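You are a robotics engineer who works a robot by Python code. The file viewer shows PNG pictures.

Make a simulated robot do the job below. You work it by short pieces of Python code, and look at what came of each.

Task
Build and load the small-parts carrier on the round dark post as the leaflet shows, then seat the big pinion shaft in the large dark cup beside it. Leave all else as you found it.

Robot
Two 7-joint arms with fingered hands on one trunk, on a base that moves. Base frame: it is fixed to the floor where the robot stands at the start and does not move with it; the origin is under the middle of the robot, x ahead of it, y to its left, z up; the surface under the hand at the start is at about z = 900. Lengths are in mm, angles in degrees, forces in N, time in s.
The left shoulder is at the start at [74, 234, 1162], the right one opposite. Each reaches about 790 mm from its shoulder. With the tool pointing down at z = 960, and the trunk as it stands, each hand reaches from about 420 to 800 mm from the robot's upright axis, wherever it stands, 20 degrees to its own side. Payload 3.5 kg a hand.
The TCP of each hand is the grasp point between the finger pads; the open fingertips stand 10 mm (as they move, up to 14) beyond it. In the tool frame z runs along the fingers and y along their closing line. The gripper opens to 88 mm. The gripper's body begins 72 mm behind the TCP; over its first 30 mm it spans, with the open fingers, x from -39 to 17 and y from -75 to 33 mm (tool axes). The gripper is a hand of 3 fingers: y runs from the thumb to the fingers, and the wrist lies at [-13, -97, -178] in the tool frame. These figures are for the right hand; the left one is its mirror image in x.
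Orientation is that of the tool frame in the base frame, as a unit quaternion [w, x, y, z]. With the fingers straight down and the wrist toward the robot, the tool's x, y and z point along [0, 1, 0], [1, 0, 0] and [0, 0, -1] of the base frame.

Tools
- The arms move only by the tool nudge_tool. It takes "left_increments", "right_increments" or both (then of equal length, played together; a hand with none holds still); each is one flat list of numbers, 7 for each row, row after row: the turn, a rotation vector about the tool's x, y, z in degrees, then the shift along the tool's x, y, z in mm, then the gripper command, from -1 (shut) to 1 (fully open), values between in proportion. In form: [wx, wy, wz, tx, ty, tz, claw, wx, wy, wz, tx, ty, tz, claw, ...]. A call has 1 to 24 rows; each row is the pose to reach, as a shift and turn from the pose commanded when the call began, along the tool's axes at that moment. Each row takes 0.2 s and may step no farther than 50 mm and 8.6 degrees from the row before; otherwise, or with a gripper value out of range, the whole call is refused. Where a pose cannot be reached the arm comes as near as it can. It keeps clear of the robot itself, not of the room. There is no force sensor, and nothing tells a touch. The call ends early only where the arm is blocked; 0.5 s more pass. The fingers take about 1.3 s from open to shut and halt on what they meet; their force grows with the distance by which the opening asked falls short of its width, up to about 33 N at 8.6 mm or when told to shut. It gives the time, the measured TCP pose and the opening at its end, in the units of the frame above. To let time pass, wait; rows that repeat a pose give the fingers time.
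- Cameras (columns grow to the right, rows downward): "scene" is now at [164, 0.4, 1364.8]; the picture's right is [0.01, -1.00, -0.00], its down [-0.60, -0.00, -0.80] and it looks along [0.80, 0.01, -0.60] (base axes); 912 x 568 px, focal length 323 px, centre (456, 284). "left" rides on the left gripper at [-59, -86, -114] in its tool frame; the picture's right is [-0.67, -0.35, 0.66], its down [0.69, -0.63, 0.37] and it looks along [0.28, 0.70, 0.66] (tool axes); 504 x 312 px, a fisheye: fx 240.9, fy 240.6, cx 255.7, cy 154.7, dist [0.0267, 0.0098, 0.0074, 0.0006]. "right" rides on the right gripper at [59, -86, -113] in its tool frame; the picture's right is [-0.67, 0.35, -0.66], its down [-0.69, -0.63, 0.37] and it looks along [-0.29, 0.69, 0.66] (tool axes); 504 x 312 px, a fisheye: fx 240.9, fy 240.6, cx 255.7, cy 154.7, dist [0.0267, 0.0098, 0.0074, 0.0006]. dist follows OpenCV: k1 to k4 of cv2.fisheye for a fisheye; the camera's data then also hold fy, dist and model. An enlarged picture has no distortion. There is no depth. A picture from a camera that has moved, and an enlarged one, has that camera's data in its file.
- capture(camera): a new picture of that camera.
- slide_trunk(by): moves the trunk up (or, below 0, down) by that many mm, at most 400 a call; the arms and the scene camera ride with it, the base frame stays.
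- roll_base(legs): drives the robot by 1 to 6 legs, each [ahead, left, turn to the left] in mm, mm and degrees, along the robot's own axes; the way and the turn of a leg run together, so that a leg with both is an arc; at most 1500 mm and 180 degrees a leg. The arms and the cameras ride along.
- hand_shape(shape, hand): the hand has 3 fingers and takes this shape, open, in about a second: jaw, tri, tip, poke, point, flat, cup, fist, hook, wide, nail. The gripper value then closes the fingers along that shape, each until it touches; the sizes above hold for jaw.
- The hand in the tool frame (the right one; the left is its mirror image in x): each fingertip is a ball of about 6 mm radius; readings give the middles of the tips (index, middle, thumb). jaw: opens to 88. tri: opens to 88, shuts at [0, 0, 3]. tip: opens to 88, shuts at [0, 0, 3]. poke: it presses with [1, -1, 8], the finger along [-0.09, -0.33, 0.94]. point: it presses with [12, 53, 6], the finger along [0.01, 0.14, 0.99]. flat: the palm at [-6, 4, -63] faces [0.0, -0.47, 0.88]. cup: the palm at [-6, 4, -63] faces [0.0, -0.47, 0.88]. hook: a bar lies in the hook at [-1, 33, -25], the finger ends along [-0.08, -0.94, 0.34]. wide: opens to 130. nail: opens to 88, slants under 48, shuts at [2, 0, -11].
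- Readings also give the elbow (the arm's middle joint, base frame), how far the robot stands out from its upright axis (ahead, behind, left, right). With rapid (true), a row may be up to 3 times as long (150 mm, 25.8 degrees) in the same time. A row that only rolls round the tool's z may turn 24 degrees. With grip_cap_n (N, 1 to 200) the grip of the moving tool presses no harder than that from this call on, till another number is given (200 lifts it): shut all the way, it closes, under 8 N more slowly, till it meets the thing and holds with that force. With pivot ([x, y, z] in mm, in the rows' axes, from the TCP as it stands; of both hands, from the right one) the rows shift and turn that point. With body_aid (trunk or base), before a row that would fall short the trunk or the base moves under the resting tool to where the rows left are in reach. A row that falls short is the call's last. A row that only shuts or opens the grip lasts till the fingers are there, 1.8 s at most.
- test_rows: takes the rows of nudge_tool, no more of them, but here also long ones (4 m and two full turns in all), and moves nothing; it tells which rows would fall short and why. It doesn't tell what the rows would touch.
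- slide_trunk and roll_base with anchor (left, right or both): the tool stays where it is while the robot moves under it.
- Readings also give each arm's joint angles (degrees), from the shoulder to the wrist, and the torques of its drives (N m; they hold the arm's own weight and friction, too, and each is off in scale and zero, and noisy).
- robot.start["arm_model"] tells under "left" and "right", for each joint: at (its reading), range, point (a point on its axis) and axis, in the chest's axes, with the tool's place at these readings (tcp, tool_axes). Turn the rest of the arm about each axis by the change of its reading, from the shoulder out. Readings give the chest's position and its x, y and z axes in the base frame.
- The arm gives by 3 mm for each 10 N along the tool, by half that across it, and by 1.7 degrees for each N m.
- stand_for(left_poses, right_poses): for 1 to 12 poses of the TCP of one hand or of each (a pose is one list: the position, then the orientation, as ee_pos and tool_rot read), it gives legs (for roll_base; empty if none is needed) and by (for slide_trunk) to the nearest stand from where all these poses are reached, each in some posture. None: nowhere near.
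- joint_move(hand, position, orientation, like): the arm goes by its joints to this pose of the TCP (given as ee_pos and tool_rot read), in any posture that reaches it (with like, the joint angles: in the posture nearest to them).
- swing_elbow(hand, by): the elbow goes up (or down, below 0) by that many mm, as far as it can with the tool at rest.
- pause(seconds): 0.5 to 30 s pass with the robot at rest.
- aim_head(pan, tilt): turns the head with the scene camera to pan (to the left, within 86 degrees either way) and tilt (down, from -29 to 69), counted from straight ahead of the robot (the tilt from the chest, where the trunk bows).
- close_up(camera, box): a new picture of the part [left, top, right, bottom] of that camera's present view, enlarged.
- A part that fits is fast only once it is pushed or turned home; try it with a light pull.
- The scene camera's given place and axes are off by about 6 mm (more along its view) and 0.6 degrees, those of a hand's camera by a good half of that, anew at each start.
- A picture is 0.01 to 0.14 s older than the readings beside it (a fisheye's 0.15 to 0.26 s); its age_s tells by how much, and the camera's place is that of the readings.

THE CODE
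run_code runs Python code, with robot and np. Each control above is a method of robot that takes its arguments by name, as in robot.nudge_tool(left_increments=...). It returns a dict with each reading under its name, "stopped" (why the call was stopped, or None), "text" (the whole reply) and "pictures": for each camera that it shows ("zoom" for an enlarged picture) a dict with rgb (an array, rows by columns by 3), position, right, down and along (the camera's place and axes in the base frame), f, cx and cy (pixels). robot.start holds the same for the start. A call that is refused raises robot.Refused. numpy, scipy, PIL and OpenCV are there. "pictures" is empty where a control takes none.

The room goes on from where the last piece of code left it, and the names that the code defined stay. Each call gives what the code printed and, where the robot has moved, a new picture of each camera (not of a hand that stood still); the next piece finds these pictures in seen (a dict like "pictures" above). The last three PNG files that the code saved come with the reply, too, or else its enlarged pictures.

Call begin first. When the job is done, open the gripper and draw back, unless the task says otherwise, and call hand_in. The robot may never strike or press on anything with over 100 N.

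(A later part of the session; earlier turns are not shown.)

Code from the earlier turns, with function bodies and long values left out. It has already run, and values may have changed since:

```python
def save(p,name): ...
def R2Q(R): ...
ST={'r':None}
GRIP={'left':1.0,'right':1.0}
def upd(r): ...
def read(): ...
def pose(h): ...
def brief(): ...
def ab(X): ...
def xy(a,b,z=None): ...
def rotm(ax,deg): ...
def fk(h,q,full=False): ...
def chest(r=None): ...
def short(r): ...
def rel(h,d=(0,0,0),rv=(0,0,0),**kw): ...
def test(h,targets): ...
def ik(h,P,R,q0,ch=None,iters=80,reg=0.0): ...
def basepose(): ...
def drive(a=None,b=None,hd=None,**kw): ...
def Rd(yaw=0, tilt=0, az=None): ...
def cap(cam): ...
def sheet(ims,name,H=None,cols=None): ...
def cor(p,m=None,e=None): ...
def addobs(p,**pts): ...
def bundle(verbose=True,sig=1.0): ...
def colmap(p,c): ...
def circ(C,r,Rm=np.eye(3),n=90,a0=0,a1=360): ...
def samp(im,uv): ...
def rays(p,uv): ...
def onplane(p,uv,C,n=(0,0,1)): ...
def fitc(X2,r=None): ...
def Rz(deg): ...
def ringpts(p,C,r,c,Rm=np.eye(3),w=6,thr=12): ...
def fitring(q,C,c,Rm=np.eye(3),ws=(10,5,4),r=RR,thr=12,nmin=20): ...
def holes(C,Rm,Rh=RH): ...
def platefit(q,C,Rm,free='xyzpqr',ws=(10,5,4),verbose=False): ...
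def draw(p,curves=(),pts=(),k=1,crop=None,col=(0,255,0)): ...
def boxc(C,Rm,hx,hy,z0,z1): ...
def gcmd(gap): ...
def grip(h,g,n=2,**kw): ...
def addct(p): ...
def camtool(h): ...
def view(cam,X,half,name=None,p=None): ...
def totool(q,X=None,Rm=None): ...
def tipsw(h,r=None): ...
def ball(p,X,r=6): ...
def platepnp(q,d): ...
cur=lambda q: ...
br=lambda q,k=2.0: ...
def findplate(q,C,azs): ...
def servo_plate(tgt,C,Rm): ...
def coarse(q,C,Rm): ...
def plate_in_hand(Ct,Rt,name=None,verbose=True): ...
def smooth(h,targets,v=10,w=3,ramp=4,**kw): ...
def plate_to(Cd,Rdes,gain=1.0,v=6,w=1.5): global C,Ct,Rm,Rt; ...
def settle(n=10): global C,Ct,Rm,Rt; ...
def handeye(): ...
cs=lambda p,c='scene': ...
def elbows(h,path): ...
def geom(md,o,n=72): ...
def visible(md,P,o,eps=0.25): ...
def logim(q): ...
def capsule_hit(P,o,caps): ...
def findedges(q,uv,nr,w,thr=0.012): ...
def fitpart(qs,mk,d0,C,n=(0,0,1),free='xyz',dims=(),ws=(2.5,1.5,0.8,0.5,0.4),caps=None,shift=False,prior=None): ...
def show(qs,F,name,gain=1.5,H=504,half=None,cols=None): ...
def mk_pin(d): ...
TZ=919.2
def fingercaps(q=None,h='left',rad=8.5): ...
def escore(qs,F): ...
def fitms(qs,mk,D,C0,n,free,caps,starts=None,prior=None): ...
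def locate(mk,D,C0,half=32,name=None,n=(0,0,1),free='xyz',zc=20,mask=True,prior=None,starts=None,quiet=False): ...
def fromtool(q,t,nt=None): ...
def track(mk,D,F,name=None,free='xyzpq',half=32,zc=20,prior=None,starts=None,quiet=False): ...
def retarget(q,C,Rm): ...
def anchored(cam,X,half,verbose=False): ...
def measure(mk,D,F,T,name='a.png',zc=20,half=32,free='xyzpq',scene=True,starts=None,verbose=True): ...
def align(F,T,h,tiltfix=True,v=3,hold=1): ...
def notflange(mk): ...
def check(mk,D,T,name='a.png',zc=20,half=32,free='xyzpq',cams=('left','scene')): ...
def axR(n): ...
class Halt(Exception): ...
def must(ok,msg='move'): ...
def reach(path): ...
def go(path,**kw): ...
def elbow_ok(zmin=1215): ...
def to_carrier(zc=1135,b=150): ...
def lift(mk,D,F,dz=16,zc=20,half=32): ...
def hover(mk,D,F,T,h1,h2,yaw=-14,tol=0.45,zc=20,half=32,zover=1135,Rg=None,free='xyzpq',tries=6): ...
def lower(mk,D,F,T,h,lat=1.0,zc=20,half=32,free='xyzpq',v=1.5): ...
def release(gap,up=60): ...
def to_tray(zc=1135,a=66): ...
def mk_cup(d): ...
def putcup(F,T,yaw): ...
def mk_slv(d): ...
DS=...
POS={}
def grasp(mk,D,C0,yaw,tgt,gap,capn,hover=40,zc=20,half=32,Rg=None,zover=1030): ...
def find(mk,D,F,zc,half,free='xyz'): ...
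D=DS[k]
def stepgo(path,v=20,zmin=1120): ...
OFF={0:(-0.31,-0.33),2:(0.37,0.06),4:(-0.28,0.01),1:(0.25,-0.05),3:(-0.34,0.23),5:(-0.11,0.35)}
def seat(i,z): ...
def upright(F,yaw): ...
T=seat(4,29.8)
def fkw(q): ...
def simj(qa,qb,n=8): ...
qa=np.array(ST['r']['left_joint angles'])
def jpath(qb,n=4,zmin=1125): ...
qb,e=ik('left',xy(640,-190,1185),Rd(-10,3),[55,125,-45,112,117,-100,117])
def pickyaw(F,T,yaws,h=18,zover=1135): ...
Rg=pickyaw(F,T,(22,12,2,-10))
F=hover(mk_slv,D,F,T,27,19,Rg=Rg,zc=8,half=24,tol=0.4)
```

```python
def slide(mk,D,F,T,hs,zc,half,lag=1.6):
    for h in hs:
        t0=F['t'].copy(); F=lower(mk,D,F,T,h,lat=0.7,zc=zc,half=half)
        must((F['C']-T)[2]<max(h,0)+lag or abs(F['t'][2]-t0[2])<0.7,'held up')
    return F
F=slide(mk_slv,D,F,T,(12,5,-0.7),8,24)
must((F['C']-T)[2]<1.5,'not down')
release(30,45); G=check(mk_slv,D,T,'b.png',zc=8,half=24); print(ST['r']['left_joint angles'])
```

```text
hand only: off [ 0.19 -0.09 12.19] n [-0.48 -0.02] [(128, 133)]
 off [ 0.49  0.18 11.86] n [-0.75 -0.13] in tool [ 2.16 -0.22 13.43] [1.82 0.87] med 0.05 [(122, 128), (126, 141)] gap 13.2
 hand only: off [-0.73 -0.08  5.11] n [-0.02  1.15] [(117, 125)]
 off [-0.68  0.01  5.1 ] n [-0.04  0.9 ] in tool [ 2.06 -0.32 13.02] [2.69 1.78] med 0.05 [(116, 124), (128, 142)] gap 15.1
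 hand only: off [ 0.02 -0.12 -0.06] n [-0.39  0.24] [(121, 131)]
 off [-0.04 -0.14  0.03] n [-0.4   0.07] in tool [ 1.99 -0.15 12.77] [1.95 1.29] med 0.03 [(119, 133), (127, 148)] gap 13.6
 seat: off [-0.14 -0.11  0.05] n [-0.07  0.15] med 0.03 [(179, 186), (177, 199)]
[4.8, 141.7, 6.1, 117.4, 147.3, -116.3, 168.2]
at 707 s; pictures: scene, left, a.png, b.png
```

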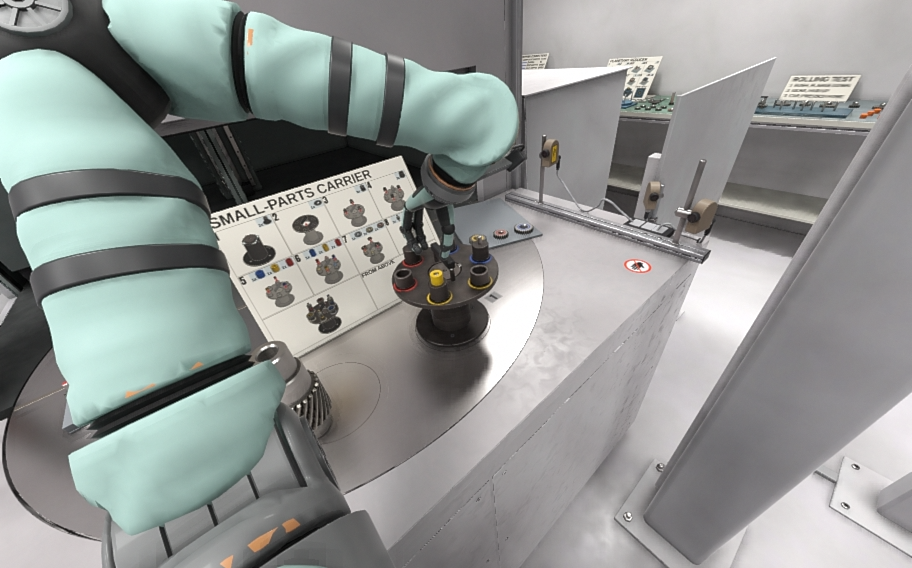

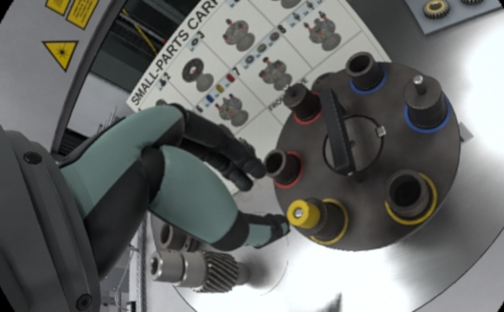

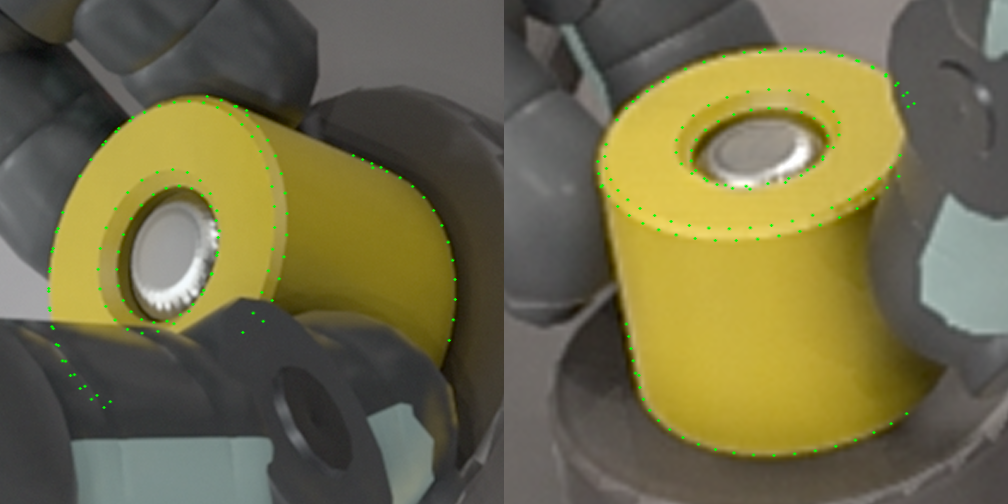

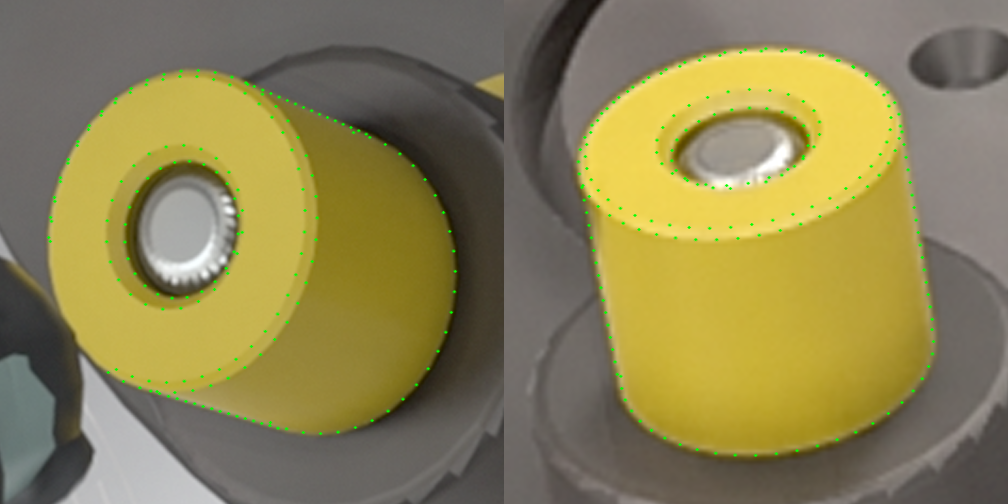

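```python
QC=[50,132,-42,112,118,-98,118]
def carrypose(z=1185,yaw=-10):
    c=ab(basepose()[0]); return xy(c[0]+575,c[1]-335,z),Rd(yaw)
def fixposture():
    q=ST['r']['left_joint angles']
    if q[1]<112 or q[0]>85 or q[0]<-15:
        P,R=pose('left'); go((np.r_[P[:2],1180],R),v=20)
        qb,e=ik('left',*carrypose(),QC); jpath(qb); read()
def to_tray(zc=1160,a=95,b=400):
    P=ab(pose('left')[0]); go([(xy(P[0],P[1],max(zc,P[2])),None),carrypose(max(zc,P[2]))],v=30); fixposture()
    drive(min(a,85),b,-105); read()
    if ab(basepose()[0])[0]<a-2: drive(a); read()
    go([(xy(760,b-270,1100),Rd(-10)),(xy(880,b-190,1050),Rd(-8))],v=35); print(ST['r']['left_joint angles'],ab(ST['r']['left_elbow']))
def to_carrier(zc=1160,b=150,tilt=0):
    P=ab(pose('left')[0]); b0=ab(basepose()[0])[1]
    stepgo([(xy(P[0]-3,P[1],max(P[2],1005)),None),(xy(min(P[0],930),min(P[1],b0-180),max(P[2],1045)),Rd(-10,tilt)),(xy(850,b0-230,1075),Rd(-10,tilt)),(xy(750,b0-280,1105),Rd(-10,tilt)),(xy(680,b0-330,zc),Rd(-10,tilt))])
    drive(65,b,-105); robot.aim_head(pan=50,tilt=32); read(); fixposture()
to_tray(a=97,b=370)
k='shortR'; D=DS[k]
Rg=Rd(-4,7); G=POS[k]-Rg@np.array([1.5,-0.7,13.5]); print(test('left',[(np.r_[G[:2],985],Rg),(G,Rg)]).split('\n')[0])
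```

```text
drive [] now a,b [ 84.78 374.81] -105.2 t 714.5
STOPPED: stopped in leg 1: the robot was blocked (the scanner: something stands in the base's way); the commanded pose is now the measured one
drive ["stopped in leg 1: the robot was blocked (the scanner: something stands in the base's way); the commanded pose is now the measured one"] now a,b [ 88.45 372.69] -105.2 t 718.2
[73.5, 136.6, -95.6, 84.0, 104.9, -58.7, 70.3] [ 579.11  401.15 1282.  ]
every row is in reach
at 723 s; pictures: scene, right, left
```

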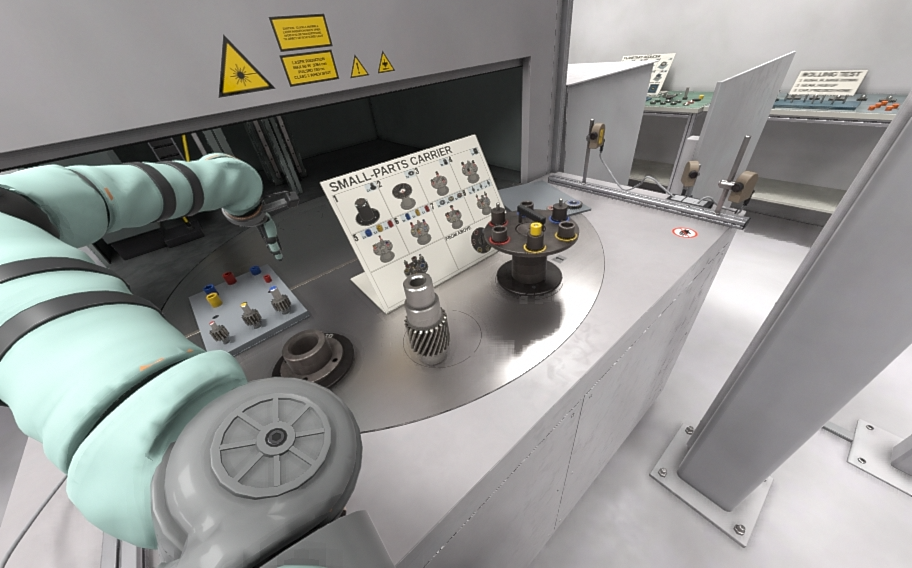

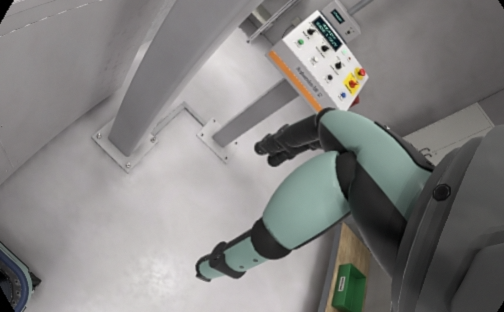

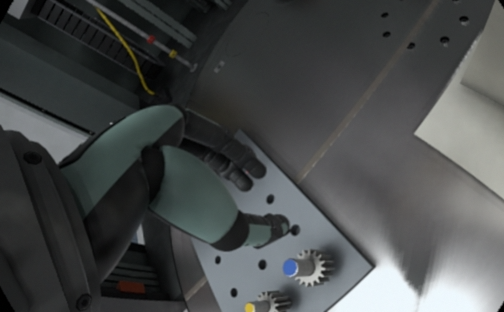

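```python
F=grasp(mk_slv,D,POS[k],0,(1.5,-0.7,13.5),26,4,zc=8,half=24,Rg=Rg,zover=985,hover=35)
print(ST['r']['left_fingertips'],ST['r']['left_joint angles'])
F=lift(mk_slv,D,F,zc=8,half=24); print(ST['r']['left_fingertips'])
```

```text
part [1026.72  214.76  919.2 ] n [0. 0.] in tool [ 1.06 -4.62 50.45] [-0.11  7.04] med 0.03 sc 0.166 [(141, 152)]
part [1026.    215.18  920.17] n [0.01 0.06] in tool [ 1.54 -2.74 25.55] [-0.11  7.04] med 0.03 sc 0.171 [(129, 139)] gap 27.7
part [1026.12  215.84  918.79] n [0.05 0.13] in tool [ 1.62 -0.74 14.05] [-0.11  7.04] med 0.03 sc 0.170 [(153, 161)] gap 27.7
part [1025.02  215.47  919.09] n [-2.29  0.06] in tool [ 1.08 -1.74 13.73] [-0.34  4.72] med 0.03 sc 0.157 [(96, 110)] gap 11.2
[[-5.4, 9.8, 3.4], [8.5, 8.0, 2.9], [0.0, -14.3, 1.6]] [19.9, 99.0, -87.1, 27.3, 164.6, -33.6, 22.2]
part [1026.04  212.96  934.93] n [-3.6  -0.02] in tool [ 1.18 -1.41 13.83] [-0.48  3.45] med 0.03 sc 0.148 [(88, 108)] gap 9.7
[[-5.4, 9.8, 3.4], [8.3, 8.5, 2.7], [-0.2, -13.0, 2.4]]
at 747 s; pictures: scene, left, a.png, b.png
```

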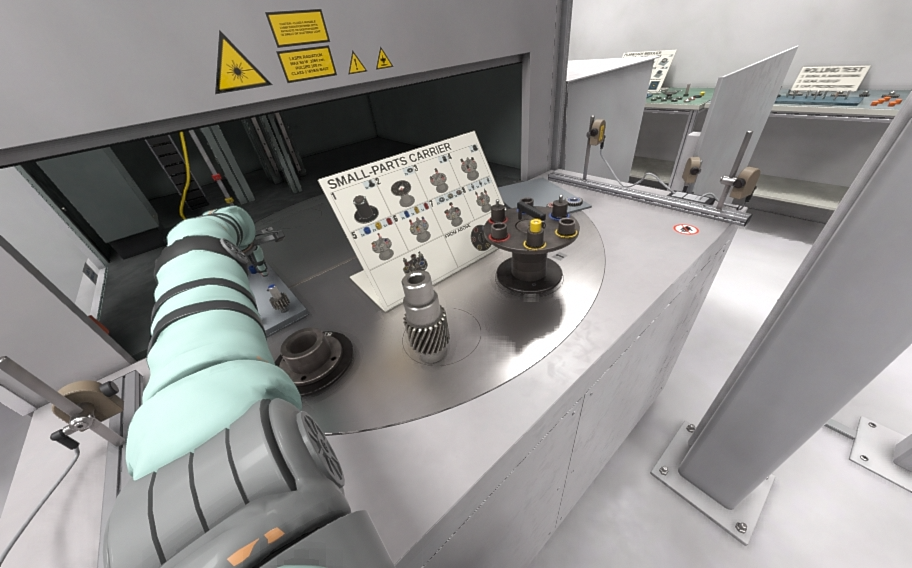

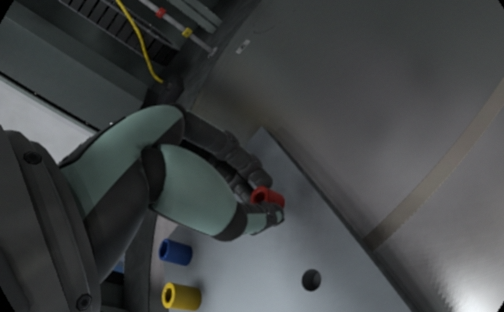

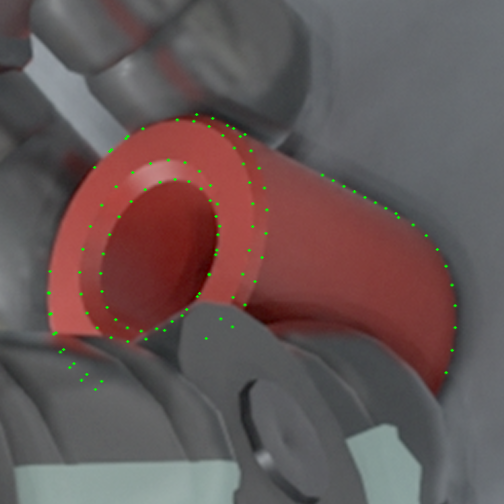

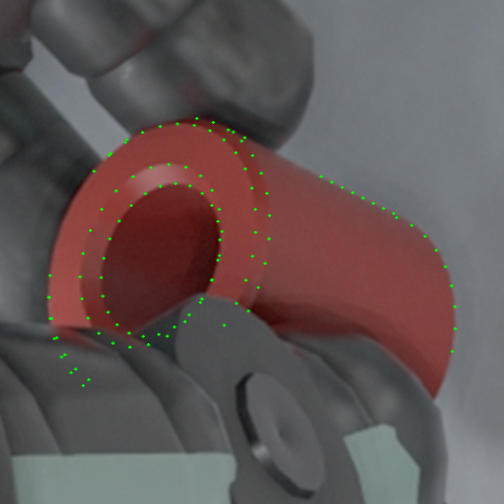

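```python
to_carrier(tilt=3); F=track(mk_slv,D,F,zc=8,half=24)
T=seat(2,29.8); Rg=pickyaw(F,T,(25,15,5,-10))
F=hover(mk_slv,D,F,T,27,19,Rg=Rg,zc=8,half=24,tol=0.4); print(ST['r']['left_joint angles'])
F=slide(mk_slv,D,F,T,(12,5,-0.7),8,24)
must((F['C']-T)[2]<1.5,'not down')
release(26,45); G=check(mk_slv,D,T,'b.png',zc=8,half=24)
```

```text
[1023.  212. 1005.] elbow [ 626.  291. 1203.] [12.6, 107.4, -73.6, 30.6, 160.0, -40.9, 26.2]
[ 929.  194. 1045.] elbow [ 572.  319. 1318.] [21.3, 132.1, -81.1, 71.3, 148.8, -30.0, 33.2]
[ 850.  144. 1075.] elbow [ 526.  315. 1373.] [15.2, 144.9, -68.8, 90.7, 131.8, -30.6, 58.6]
[ 752.   91. 1105.] elbow [ 524.  370. 1366.] [37.9, 146.7, -58.5, 107.9, 110.1, -61.0, 95.7]
[ 678.   43. 1159.] elbow [ 553.  362. 1339.] [47.8, 137.8, -40.6, 109.7, 118.7, -95.7, 114.3]
drive [] now a,b [ 63.4  154.78] -105.2 t 761.9
part [ 654.85 -177.02 1144.  ] n [-1.02  0.22] in tool [ 0.95 -0.86 13.99] [0.22 2.09] med 0.03 sc 0.153 [(99, 114)] gap 9.4
yaw 25
 hand only: off [ 1.04 -0.79 28.44] n [0.06 0.39] [(95, 111)]
 off [ 0.95 -0.96 28.67] n [-0.45  0.17] in tool [ 0.87 -0.81 13.68] [0.33 1.27] med 0.07 [(100, 116), (99, 125)] gap 9.4
 hand only: off [ 0.23  0.05 18.51] n [0.18 0.52] [(96, 112)]
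 off [ 0.15 -0.13 18.62] n [-0.07  0.74] in tool [ 0.77 -0.98 13.65] [0.69 1.87] med 0.07 [(99, 116), (102, 123)] gap 9.4
[-8.9, 136.4, 1.2, 93.4, 137.4, -110.5, 157.0]
 hand only: off [ 0.37  0.37 12.12] n [0.7  0.99] [(93, 112)]
 off [ 0.41  0.27 12.09] n [0.13 1.23] in tool [ 0.62 -1.18 13.53] [1.01 2.16] med 0.09 [(102, 119), (100, 125)] gap 9.4
 hand only: off [-0.28  0.63  5.56] n [-0.54  1.2 ] [(106, 121)]
 off [-0.12  0.86  5.21] n [-0.66  1.27] in tool [ 0.52 -0.86 13.73] [1.41 1.57] med 0.06 [(100, 117), (101, 124)] gap 9.4
 hand only: off [-0.61  0.24  0.28] n [-0.45 -0.  ] [(107, 122)]
 off [-0.43  0.48 -0.03] n [-0.66 -0.03] in tool [ 0.84 -0.62 13.47] [0.21 1.28] med 0.05 [(103, 119), (110, 127)] gap 9.7
 seat: off [-0.51  0.29 -0.06] n [-0.18  0.04] med 0.06 [(158, 165), (135, 169)]
at 810 s; pictures: scene, right, left, a.png, b.png
```

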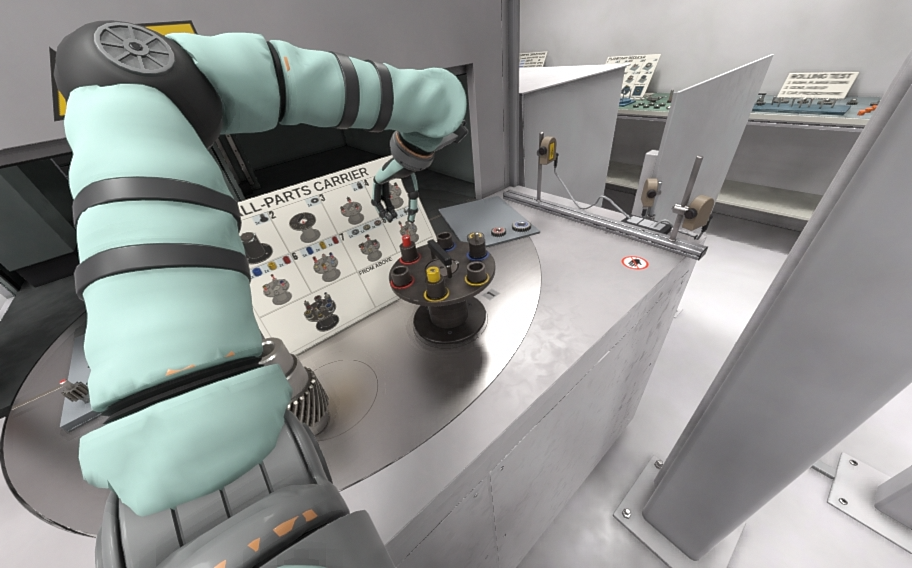

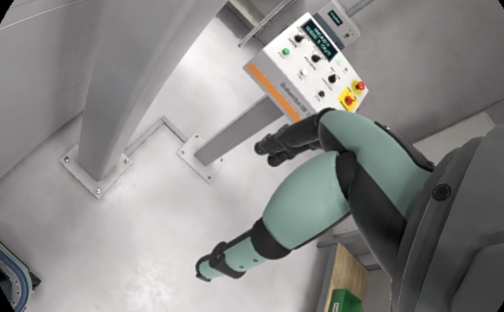

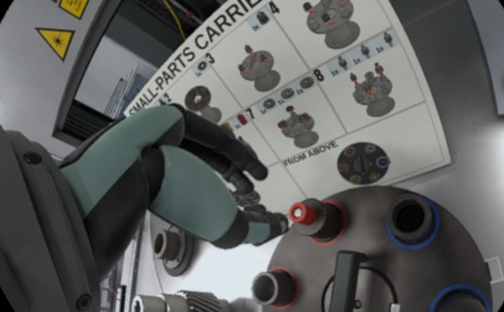

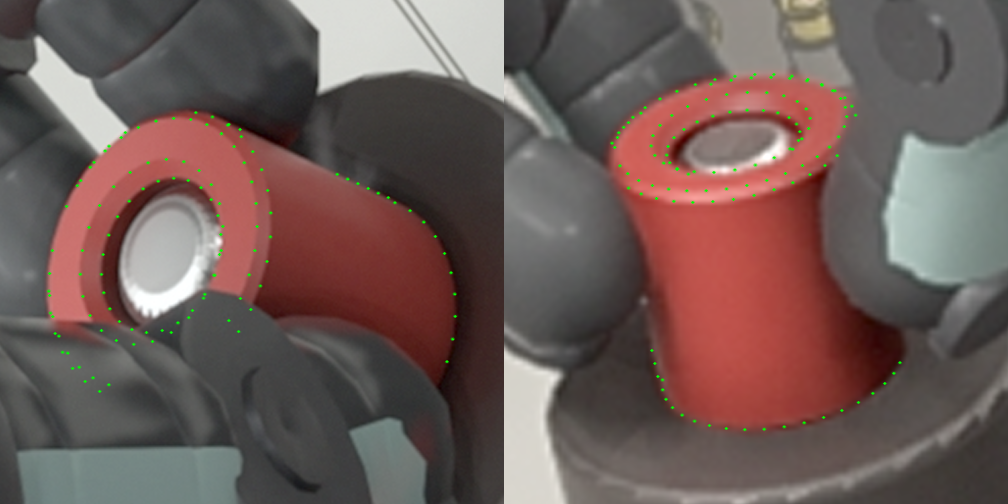

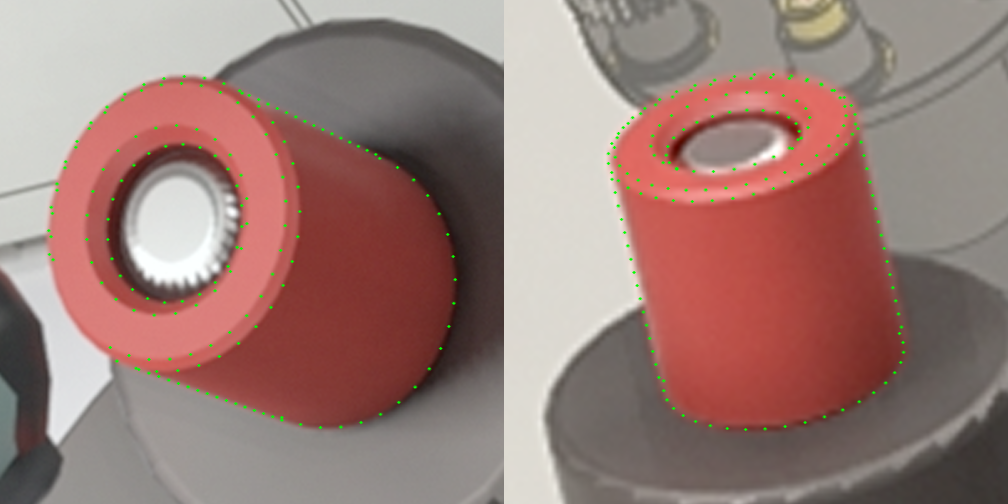

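```python
OFF[2]=(-0.14,0.35); OFF[4]=(-0.42,-0.1)
to_tray(a=88,b=360)
upd(robot.slide_trunk(by=-60.,anchor='left'))
upd(robot.hand_shape(shape='cup',hand='left')); GRIP['left']=1.0; grip('left',-0.4,n=3); r=read(); brief()
TIPS=np.array(r['left_fingertips']); print(TIPS); MID=TIPS[:2].mean(0)
def rake(a,b,z,tilt,yaw=2,roll=6):
    R=Rd(yaw,tilt)@rotm((0,1,0),roll); return xy(a,b,z)-R@MID,R
for args in [(1115,224.5,975,12),(1115,224.5,930.5,16),(1080,224.5,930.5,4),(1020,224.5,930.5,0)]:
    P,R=rake(*args); print('tips',ab_:=[ab(P+R@t).round(1).tolist() for t in TIPS],'wrist',ab(P+R@[13,-97,-178]).round(),'cam',ab(P+R@[-59,-86,-114]).round(),'body',ab(P+R@[0,-75,-90]).round())
print(test('left',[rake(1040,215,1010,5),rake(1115,224.5,975,12),rake(1115,224.5,930.5,16),rake(1080,224.5,930.5,4),rake(1020,224.5,930.5,0)]))
```

```text
drive [] now a,b [ 85.62 357.75] -105.3 t 816.9
drive [] now a,b [ 86.81 357.97] -105.3 t 818.7
[73.4, 137.7, -95.1, 84.0, 105.8, -58.8, 68.9] [ 578.57  391.17 1278.5 ]
left [ 897.   -64.6 1049.2] [0.001, 0.835, 0.55, -0.002] gap 16.8 q [75.6, 143.3, -86.5, 79.2, 115.9, -68.0, 61.1] elb [638.1, 218.4, 1225.8]
right [-233.3  -56.9 1122.8] [-0.001, 0.991, -0.132, 0.002] gap 80.9 q [113.2, 99.5, -65.2, 117.5, -115.9, 99.4, -163.2] elb [-354.6, 276.5, 1202.5]
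base [176.4, 323.3, -105.3] chest [170.6, 283.0, 1079.5] [-0.2532, -0.9404, -0.2271] trunk [-161.0, 293.0] out [538.0, 264.0, 872.0, 573.0] t 828.8
[[-12.9  63.3  -5.7]
 [  7.3  70.3  -1.1]
 [-45.4  33.6 -28.8]]
tips [[1111.7, 214.1, 975.5], [1118.3, 234.9, 974.5], [1079.8, 178.2, 988.5]] wrist [ 919.  215. 1112.] cam [ 946.  151. 1045.] body [ 959.  213. 1030.]
tips [[1111.7, 214.1, 930.7], [1118.3, 234.9, 930.3], [1078.9, 178.2, 941.4]] wrist [ 909.  215. 1054.] cam [942. 151. 988.] body [955. 213. 974.]
tips [[1076.8, 214.1, 931.5], [1083.2, 234.9, 929.5], [1047.0, 178.3, 948.9]] wrist [ 905.  216. 1094.] cam [ 923.  152. 1024.] body [ 933.  213. 1007.]
tips [[1016.9, 214.1, 931.7], [1023.1, 234.9, 929.3], [988.4, 178.3, 951.3]] wrist [ 856.  216. 1106.] cam [ 870.  152. 1035.] body [ 879.  213. 1017.]
every row is in reach
left fingertips at the last pose, as now bent (base frame): [[1037.0, -56.0, 932.0], [1049.0, -36.0, 929.0], [1001.0, -83.0, 952.0]]
at 829 s; pictures: scene, right, left
```

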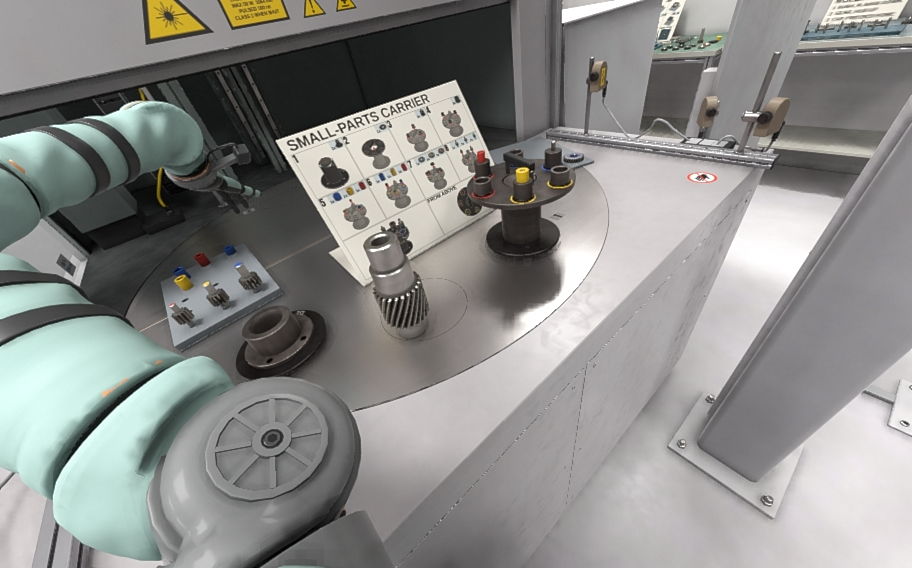

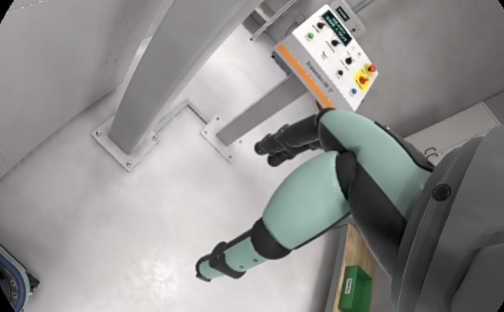

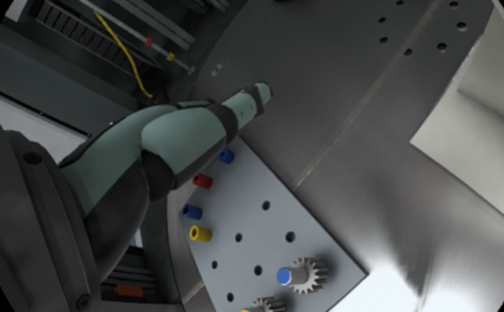

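```python
robot.aim_head(pan=75,tilt=20)
stepgo([rake(1040,215,1010,5),rake(1115,224.5,975,12),rake(1116,224.5,952,14.5)],v=15,zmin=1050); read()
print([ab(t).round(1).tolist() for t in tipsw('left')])
qa=cor(view('left',POS['shortB']+[0,0,15],45)); qb=cor(view('scene',POS['shortB']+[0,0,30],60))
sheet([draw(br(qa,1.5),[ball(qa,X) for X in tipsw('left')]+[circ(POS['shortB']+[0,0,17],11.7)])],'a.png'); sheet([br(qb,1.5)],'b.png')
```

```text
[ 974.  216. 1001.] elbow [ 601.  317. 1200.] [75.5, 129.5, -102.3, 56.2, 113.0, -57.8, 57.5]
left hand would fall short: row 1 (row 1: joint 5 at its end (1 is at the shoulder); short by 15.0 mm and 1.0 degrees; another posture of the arm reaches the last pose; with body_aid the robot looks for a place from which the rows are in reach)
Traceback (most recent call last):
  File "code100", line 3, in <module>
    stepgo([rake(1040,215,1010,5),rake(1115,224.5,975,12),rake(1116,224.5,952,14.5)],v=15,zmin=1050); read()
    ~~~~~~^^^^^^^^^^^^^^^^^^^^^^^^^^^^^^^^^^^^^^^^^^^^^^^^^^^^^^^^^^^^^^^^^^^^^^^^^^^^^^^^^^^^^^^^^^
  File "code90", line 4, in stepgo
    go(tg,v=v); e=ab(ST['r']['left_elbow']); print(ab(pose('left')[0]).round(),'elbow',e.round(),ST['r']['left_joint angles'])
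    ~~^^^^^^^^
  File "code72", line 13, in go
    must(reach(path),'out of reach'); must(move('left',path,**kw))
    ~~~~^^^^^^^^^^^^^^^^^^^^^^^^^^^^
  File "code72", line 7, in must
    if not ok: raise Halt(msg)
               ^^^^^^^^^^^^^^^
Halt: out of reach
at 836 s; pictures: scene, left
```

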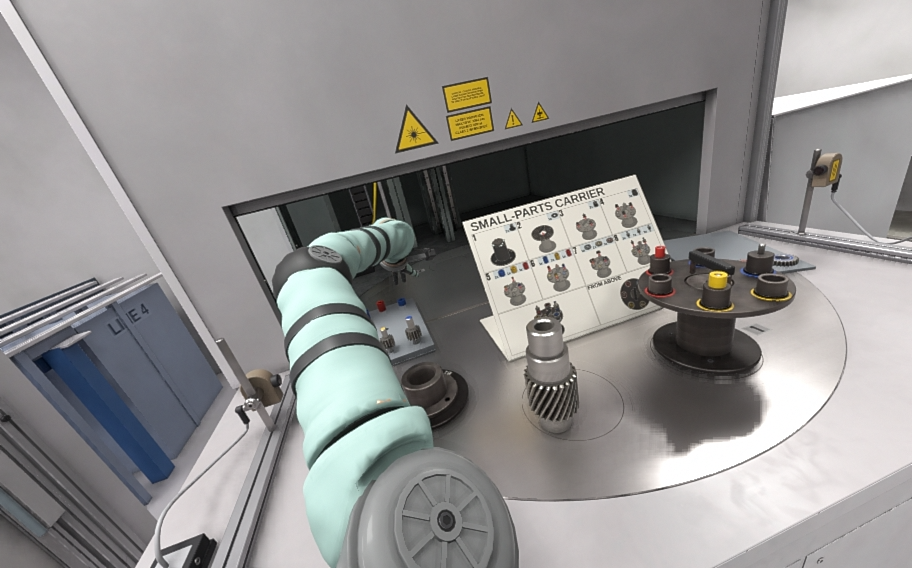

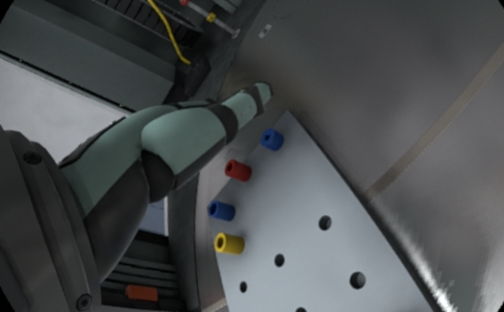

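```python
tail=lambda yaw:[rake(1116,224.5,952,15,yaw),rake(1116,224.5,930.5,16.5,yaw),rake(1080,224.5,930.5,5,yaw),rake(1020,224.5,930.5,0,yaw)]
for yaw in (2,-6,10):
  for name,via in [('A',[rake(1085,224.5,985,5,yaw)]),('B',[rake(1070,224.5,975,14,yaw)]),('C',[rake(1080,190,985,8,yaw)]),('D',[rake(1080,250,985,8,yaw)]),('E',[])]:
    print(yaw,name,test('left',via+tail(yaw)).split('\n')[0][:130])
```

```text
2 A every row is in reach
2 B every row is in reach
2 C every row is in reach
2 D every row is in reach
2 E every row is in reach
-6 A left hand would fall short: row 2 (row 2: joint 1, 3 at its end (1 is at the shoulder); short by 19.0 mm and 3.0 degrees; another 
-6 B left hand would fall short: row 2, 3 (row 2: joint 1, 3 at its end (1 is at the shoulder); short by 5.0 mm and 0.0 degrees; anothe
-6 C left hand would fall short: row 2 (row 2: joint 1, 3 at its end (1 is at the shoulder); short by 12.0 mm and 1.0 degrees; another 
-6 D left hand would fall short: row 2 (row 2: joint 1, 3 at its end (1 is at the shoulder); short by 10.0 mm and 1.0 degrees; another 
-6 E left hand would fall short: row 1, 2, 3 (row 1: joint 3, 5 at its end (1 is at the shoulder); short by 22.0 mm and 2.0 degrees; an
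10 A every row is in reach
10 B every row is in reach
10 C every row is in reach
10 D every row is in reach
10 E every row is in reach
at 843 s; pictures: scene
```

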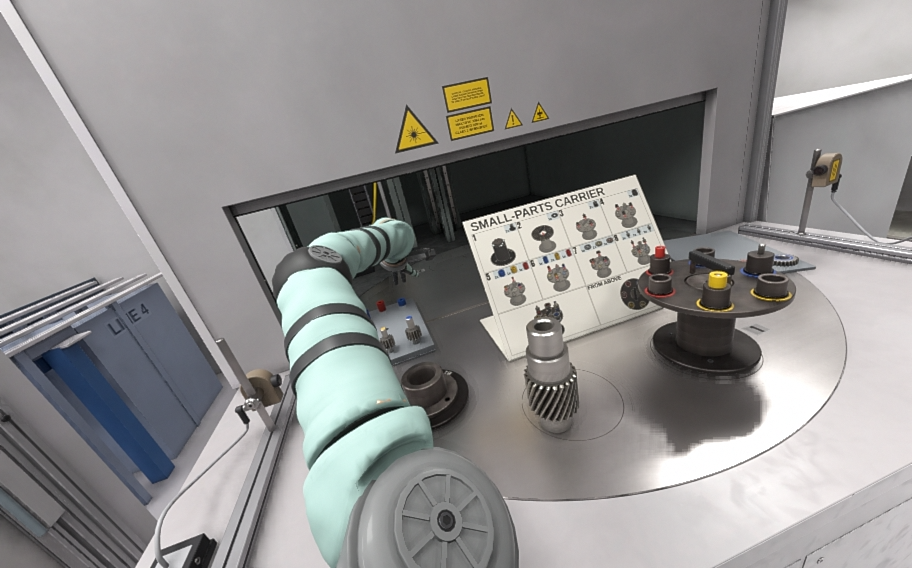

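```python
YW=8
stepgo([rake(1085,225,985,5,YW),rake(1116,226,952,15,YW)],v=12,zmin=1050); read()
print([ab(t).round(1).tolist() for t in tipsw('left')])
qa=cor(view('left',POS['shortB']+[0,0,15],45)); qb=cor(view('scene',POS['shortB']+[0,0,30],60))
sheet([draw(br(qa,1.5),[ball(qa,X) for X in tipsw('left')]+[circ(POS['shortB']+[0,0,17],11.7)])],'a.png'); sheet([br(qb,1.5)],'b.png')
print(test('left',[rake(1116,226,930.5,16.5,YW),rake(1080,226,930.5,5,YW),rake(1020,226,930.5,0,YW)]).split('\n')[0])
```

```text
[1018.  220.  976.] elbow [ 622.  234. 1142.] [70.9, 108.0, -135.6, 22.1, 162.5, -55.0, 37.8]
[1053.  221.  932.] elbow [ 630.  232. 1080.] [31.7, 97.5, -108.9, 13.0, 165.1, -43.5, 40.0]
[[1114.6, 215.0, 951.9], [1118.4, 237.3, 951.8], [1085.9, 176.6, 963.7]]
every row is in reach
at 853 s; pictures: scene, left, a.png, b.png
```

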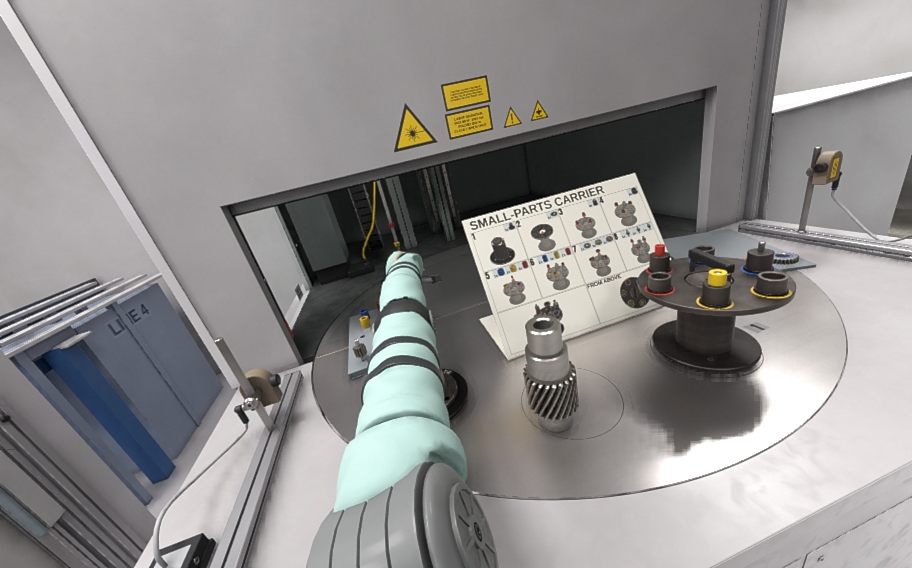

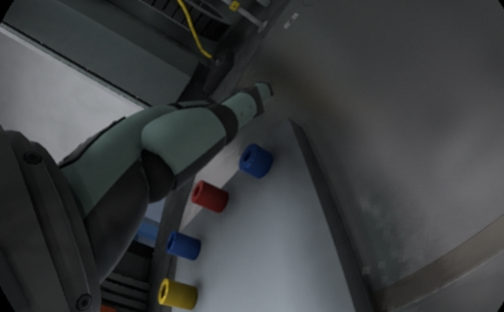

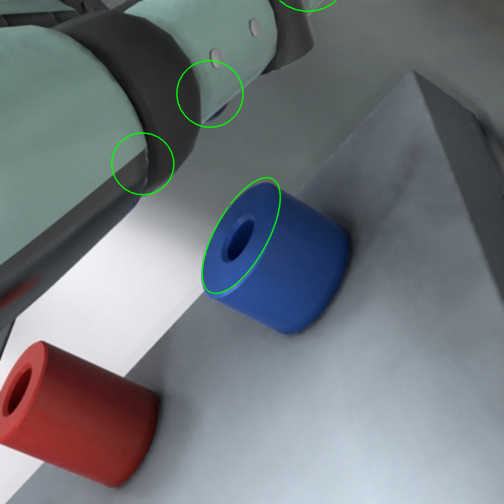

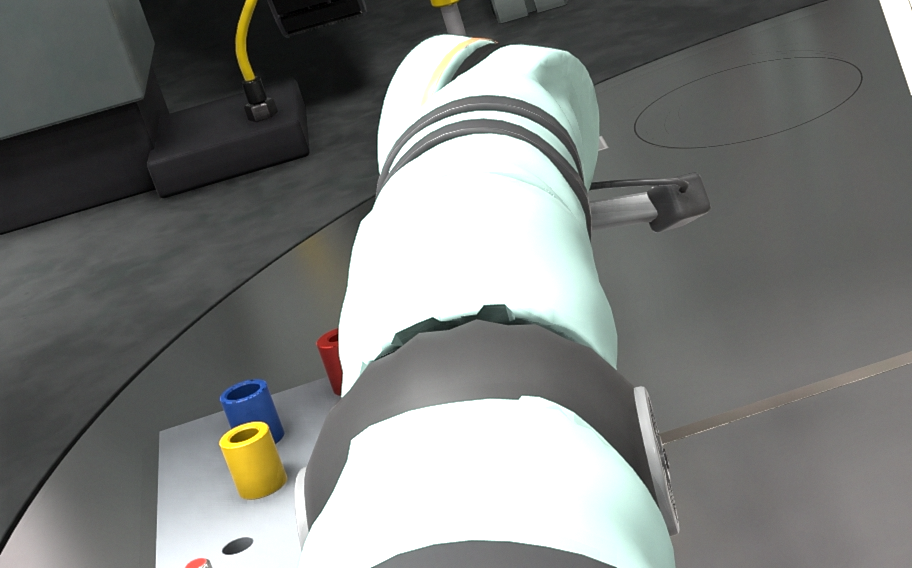

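```python
def slv_at(k,C0,name=None,half=32):
    q=cor(view('left',np.array(C0)+[0,0,8],half)); best=None
    for d in [(0,0),(3,0),(-3,0),(0,3),(0,-3),(6,0),(-6,0),(3,3),(3,-3),(-3,3),(-3,-3),(0,6),(0,-6)]:
        try: G=fitpart([q],mk_slv,DS[k],np.array(C0)+xy(*d,0),free='xy',ws=(3,2,1.2,0.7,0.45))
        except Exception: continue
        G['sc']=escore([q],G)
        if best is None or G['sc']>best['sc']: best=G
        if best['inl'][0][0]>0.72*best['inl'][0][1]: break
    print(k,ab(best['C']),best['inl'],'tips',[ab(t).round(1).tolist() for t in tipsw('left')[:2]])
    if name: sheet([draw(br(q,1.5),pts=best['uv'])],name)
    return best['C']
stepgo([rake(1116,226,940,16,YW),rake(1116,226,931,16.5,YW)],v=4,zmin=1050); read()
C=slv_at('shortB',POS['shortB'],'a.png')
stepgo([rake(1100,226,931,12,YW),rake(1080,226,931,5,YW)],v=4,zmin=1050); read()
C=slv_at('shortB',xy(1067,228,TZ),'b.png')
```

```text
[1053.  221.  917.] elbow [ 629.  232. 1099.] [37.5, 100.2, -113.5, 22.8, 155.4, -35.1, 44.4]
[1053.  219.  909.] elbow [ 627.  231. 1097.] [37.9, 99.9, -114.4, 24.2, 153.5, -33.2, 46.1]
shortB [1097.66  227.6   919.2 ] [(118, 193)] tips [[1113.8, 213.0, 930.7], [1117.9, 235.3, 930.8]]
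[1037.  220.  915.] elbow [ 627.  237. 1132.] [44.7, 105.7, -114.2, 32.6, 146.5, -35.5, 48.6]
[1013.  221.  921.] elbow [ 622.  241. 1141.] [45.6, 108.7, -111.3, 33.7, 154.4, -44.9, 42.9]
shortB [1063.93  227.68  919.2 ] [(119, 217)] tips [[1077.4, 215.8, 929.8], [1081.2, 238.1, 928.3]]
at 868 s; pictures: scene, left, a.png, b.png
```

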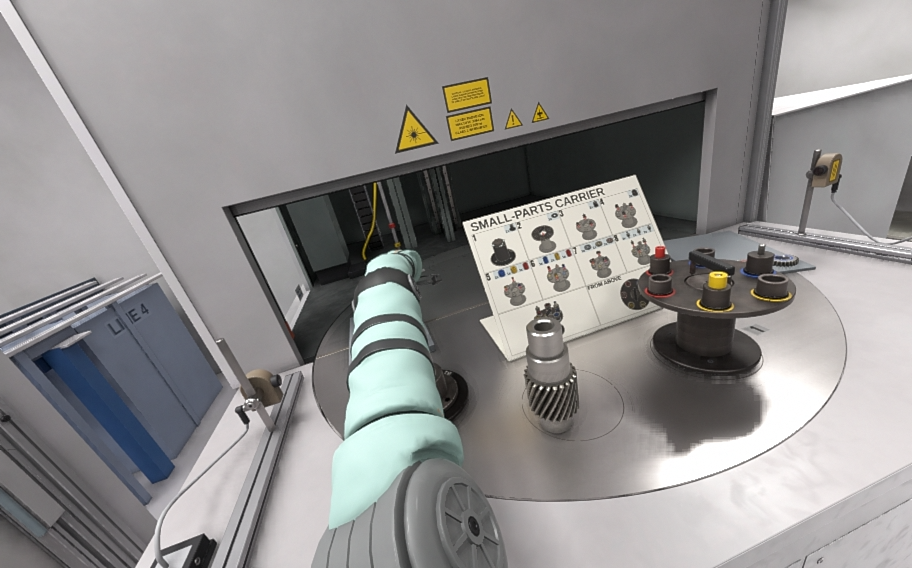

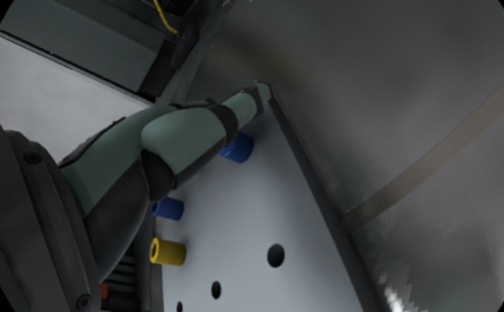

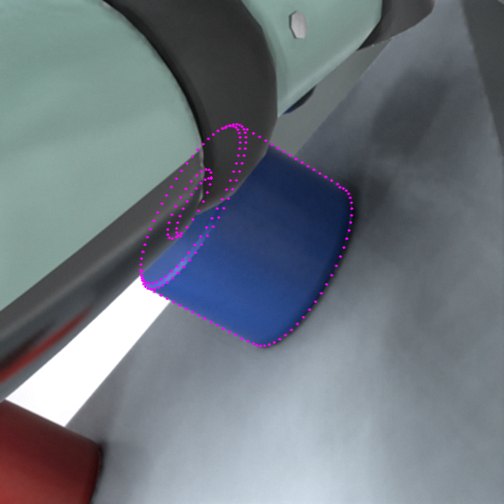

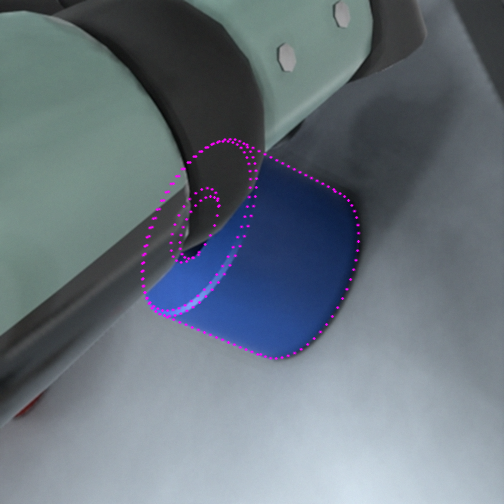

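```python
stepgo([rake(1050,226,931.5,1,YW),rake(1019,226,931.5,0,YW)],v=4,zmin=1050)
stepgo([rake(1024,226,933,0,YW),rake(1026,226,985,0,YW),rake(1040,215,1020,0,YW)],v=8,zmin=1050); read()
POS['shortB']=slv_at('shortB',xy(1003,228,TZ),'a.png')
grip('left',1.0); upd(robot.hand_shape(shape='jaw',hand='left')); GRIP['left']=1.0
upd(robot.slide_trunk(by=60.,anchor='left')); brief()
```

```text
[984. 219. 927.] elbow [ 612.  266. 1176.] [48.9, 117.4, -105.0, 48.2, 139.9, -45.7, 51.4]
[953. 219. 930.] elbow [ 600.  283. 1209.] [45.9, 124.6, -98.8, 61.8, 130.3, -45.4, 61.0]
[957. 220. 928.] elbow [ 600.  284. 1203.] [46.9, 123.8, -100.4, 60.1, 132.2, -44.4, 58.5]
[960. 220. 983.] elbow [ 596.  287. 1216.] [48.1, 126.7, -94.7, 55.6, 134.5, -54.7, 56.7]
[ 974.  210. 1017.] elbow [ 603.  276. 1203.] [49.4, 122.6, -89.1, 43.0, 136.8, -65.4, 53.5]
shortB [1004.49  227.3   919.2 ] [(199, 223)] tips [[1038.5, 204.5, 1020.5], [1042.2, 226.8, 1018.6]]
left [ 993.9  -50.8 1015.7] [-0.038, 0.75, 0.659, 0.042] gap 84.8 q [47.4, 116.7, -93.2, 47.6, 129.2, -57.6, 60.0] elb [668.6, 122.8, 1248.7]
right [-233.4  -58.3 1182.6] [-0.003, 0.992, -0.13, 0.002] gap 80.9 q [94.1, 92.4, -50.4, 112.9, -121.8, 103.0, -166.1] elb [-354.7, 272.5, 1248.6]
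base [176.4, 323.3, -105.3] chest [175.8, 305.5, 1144.0] [-0.2572, -0.9551, -0.1471] trunk [-221.0, 233.0] out [539.0, 264.0, 948.0, 566.0] t 887.1
at 887 s; pictures: scene, right, left, a.png
```

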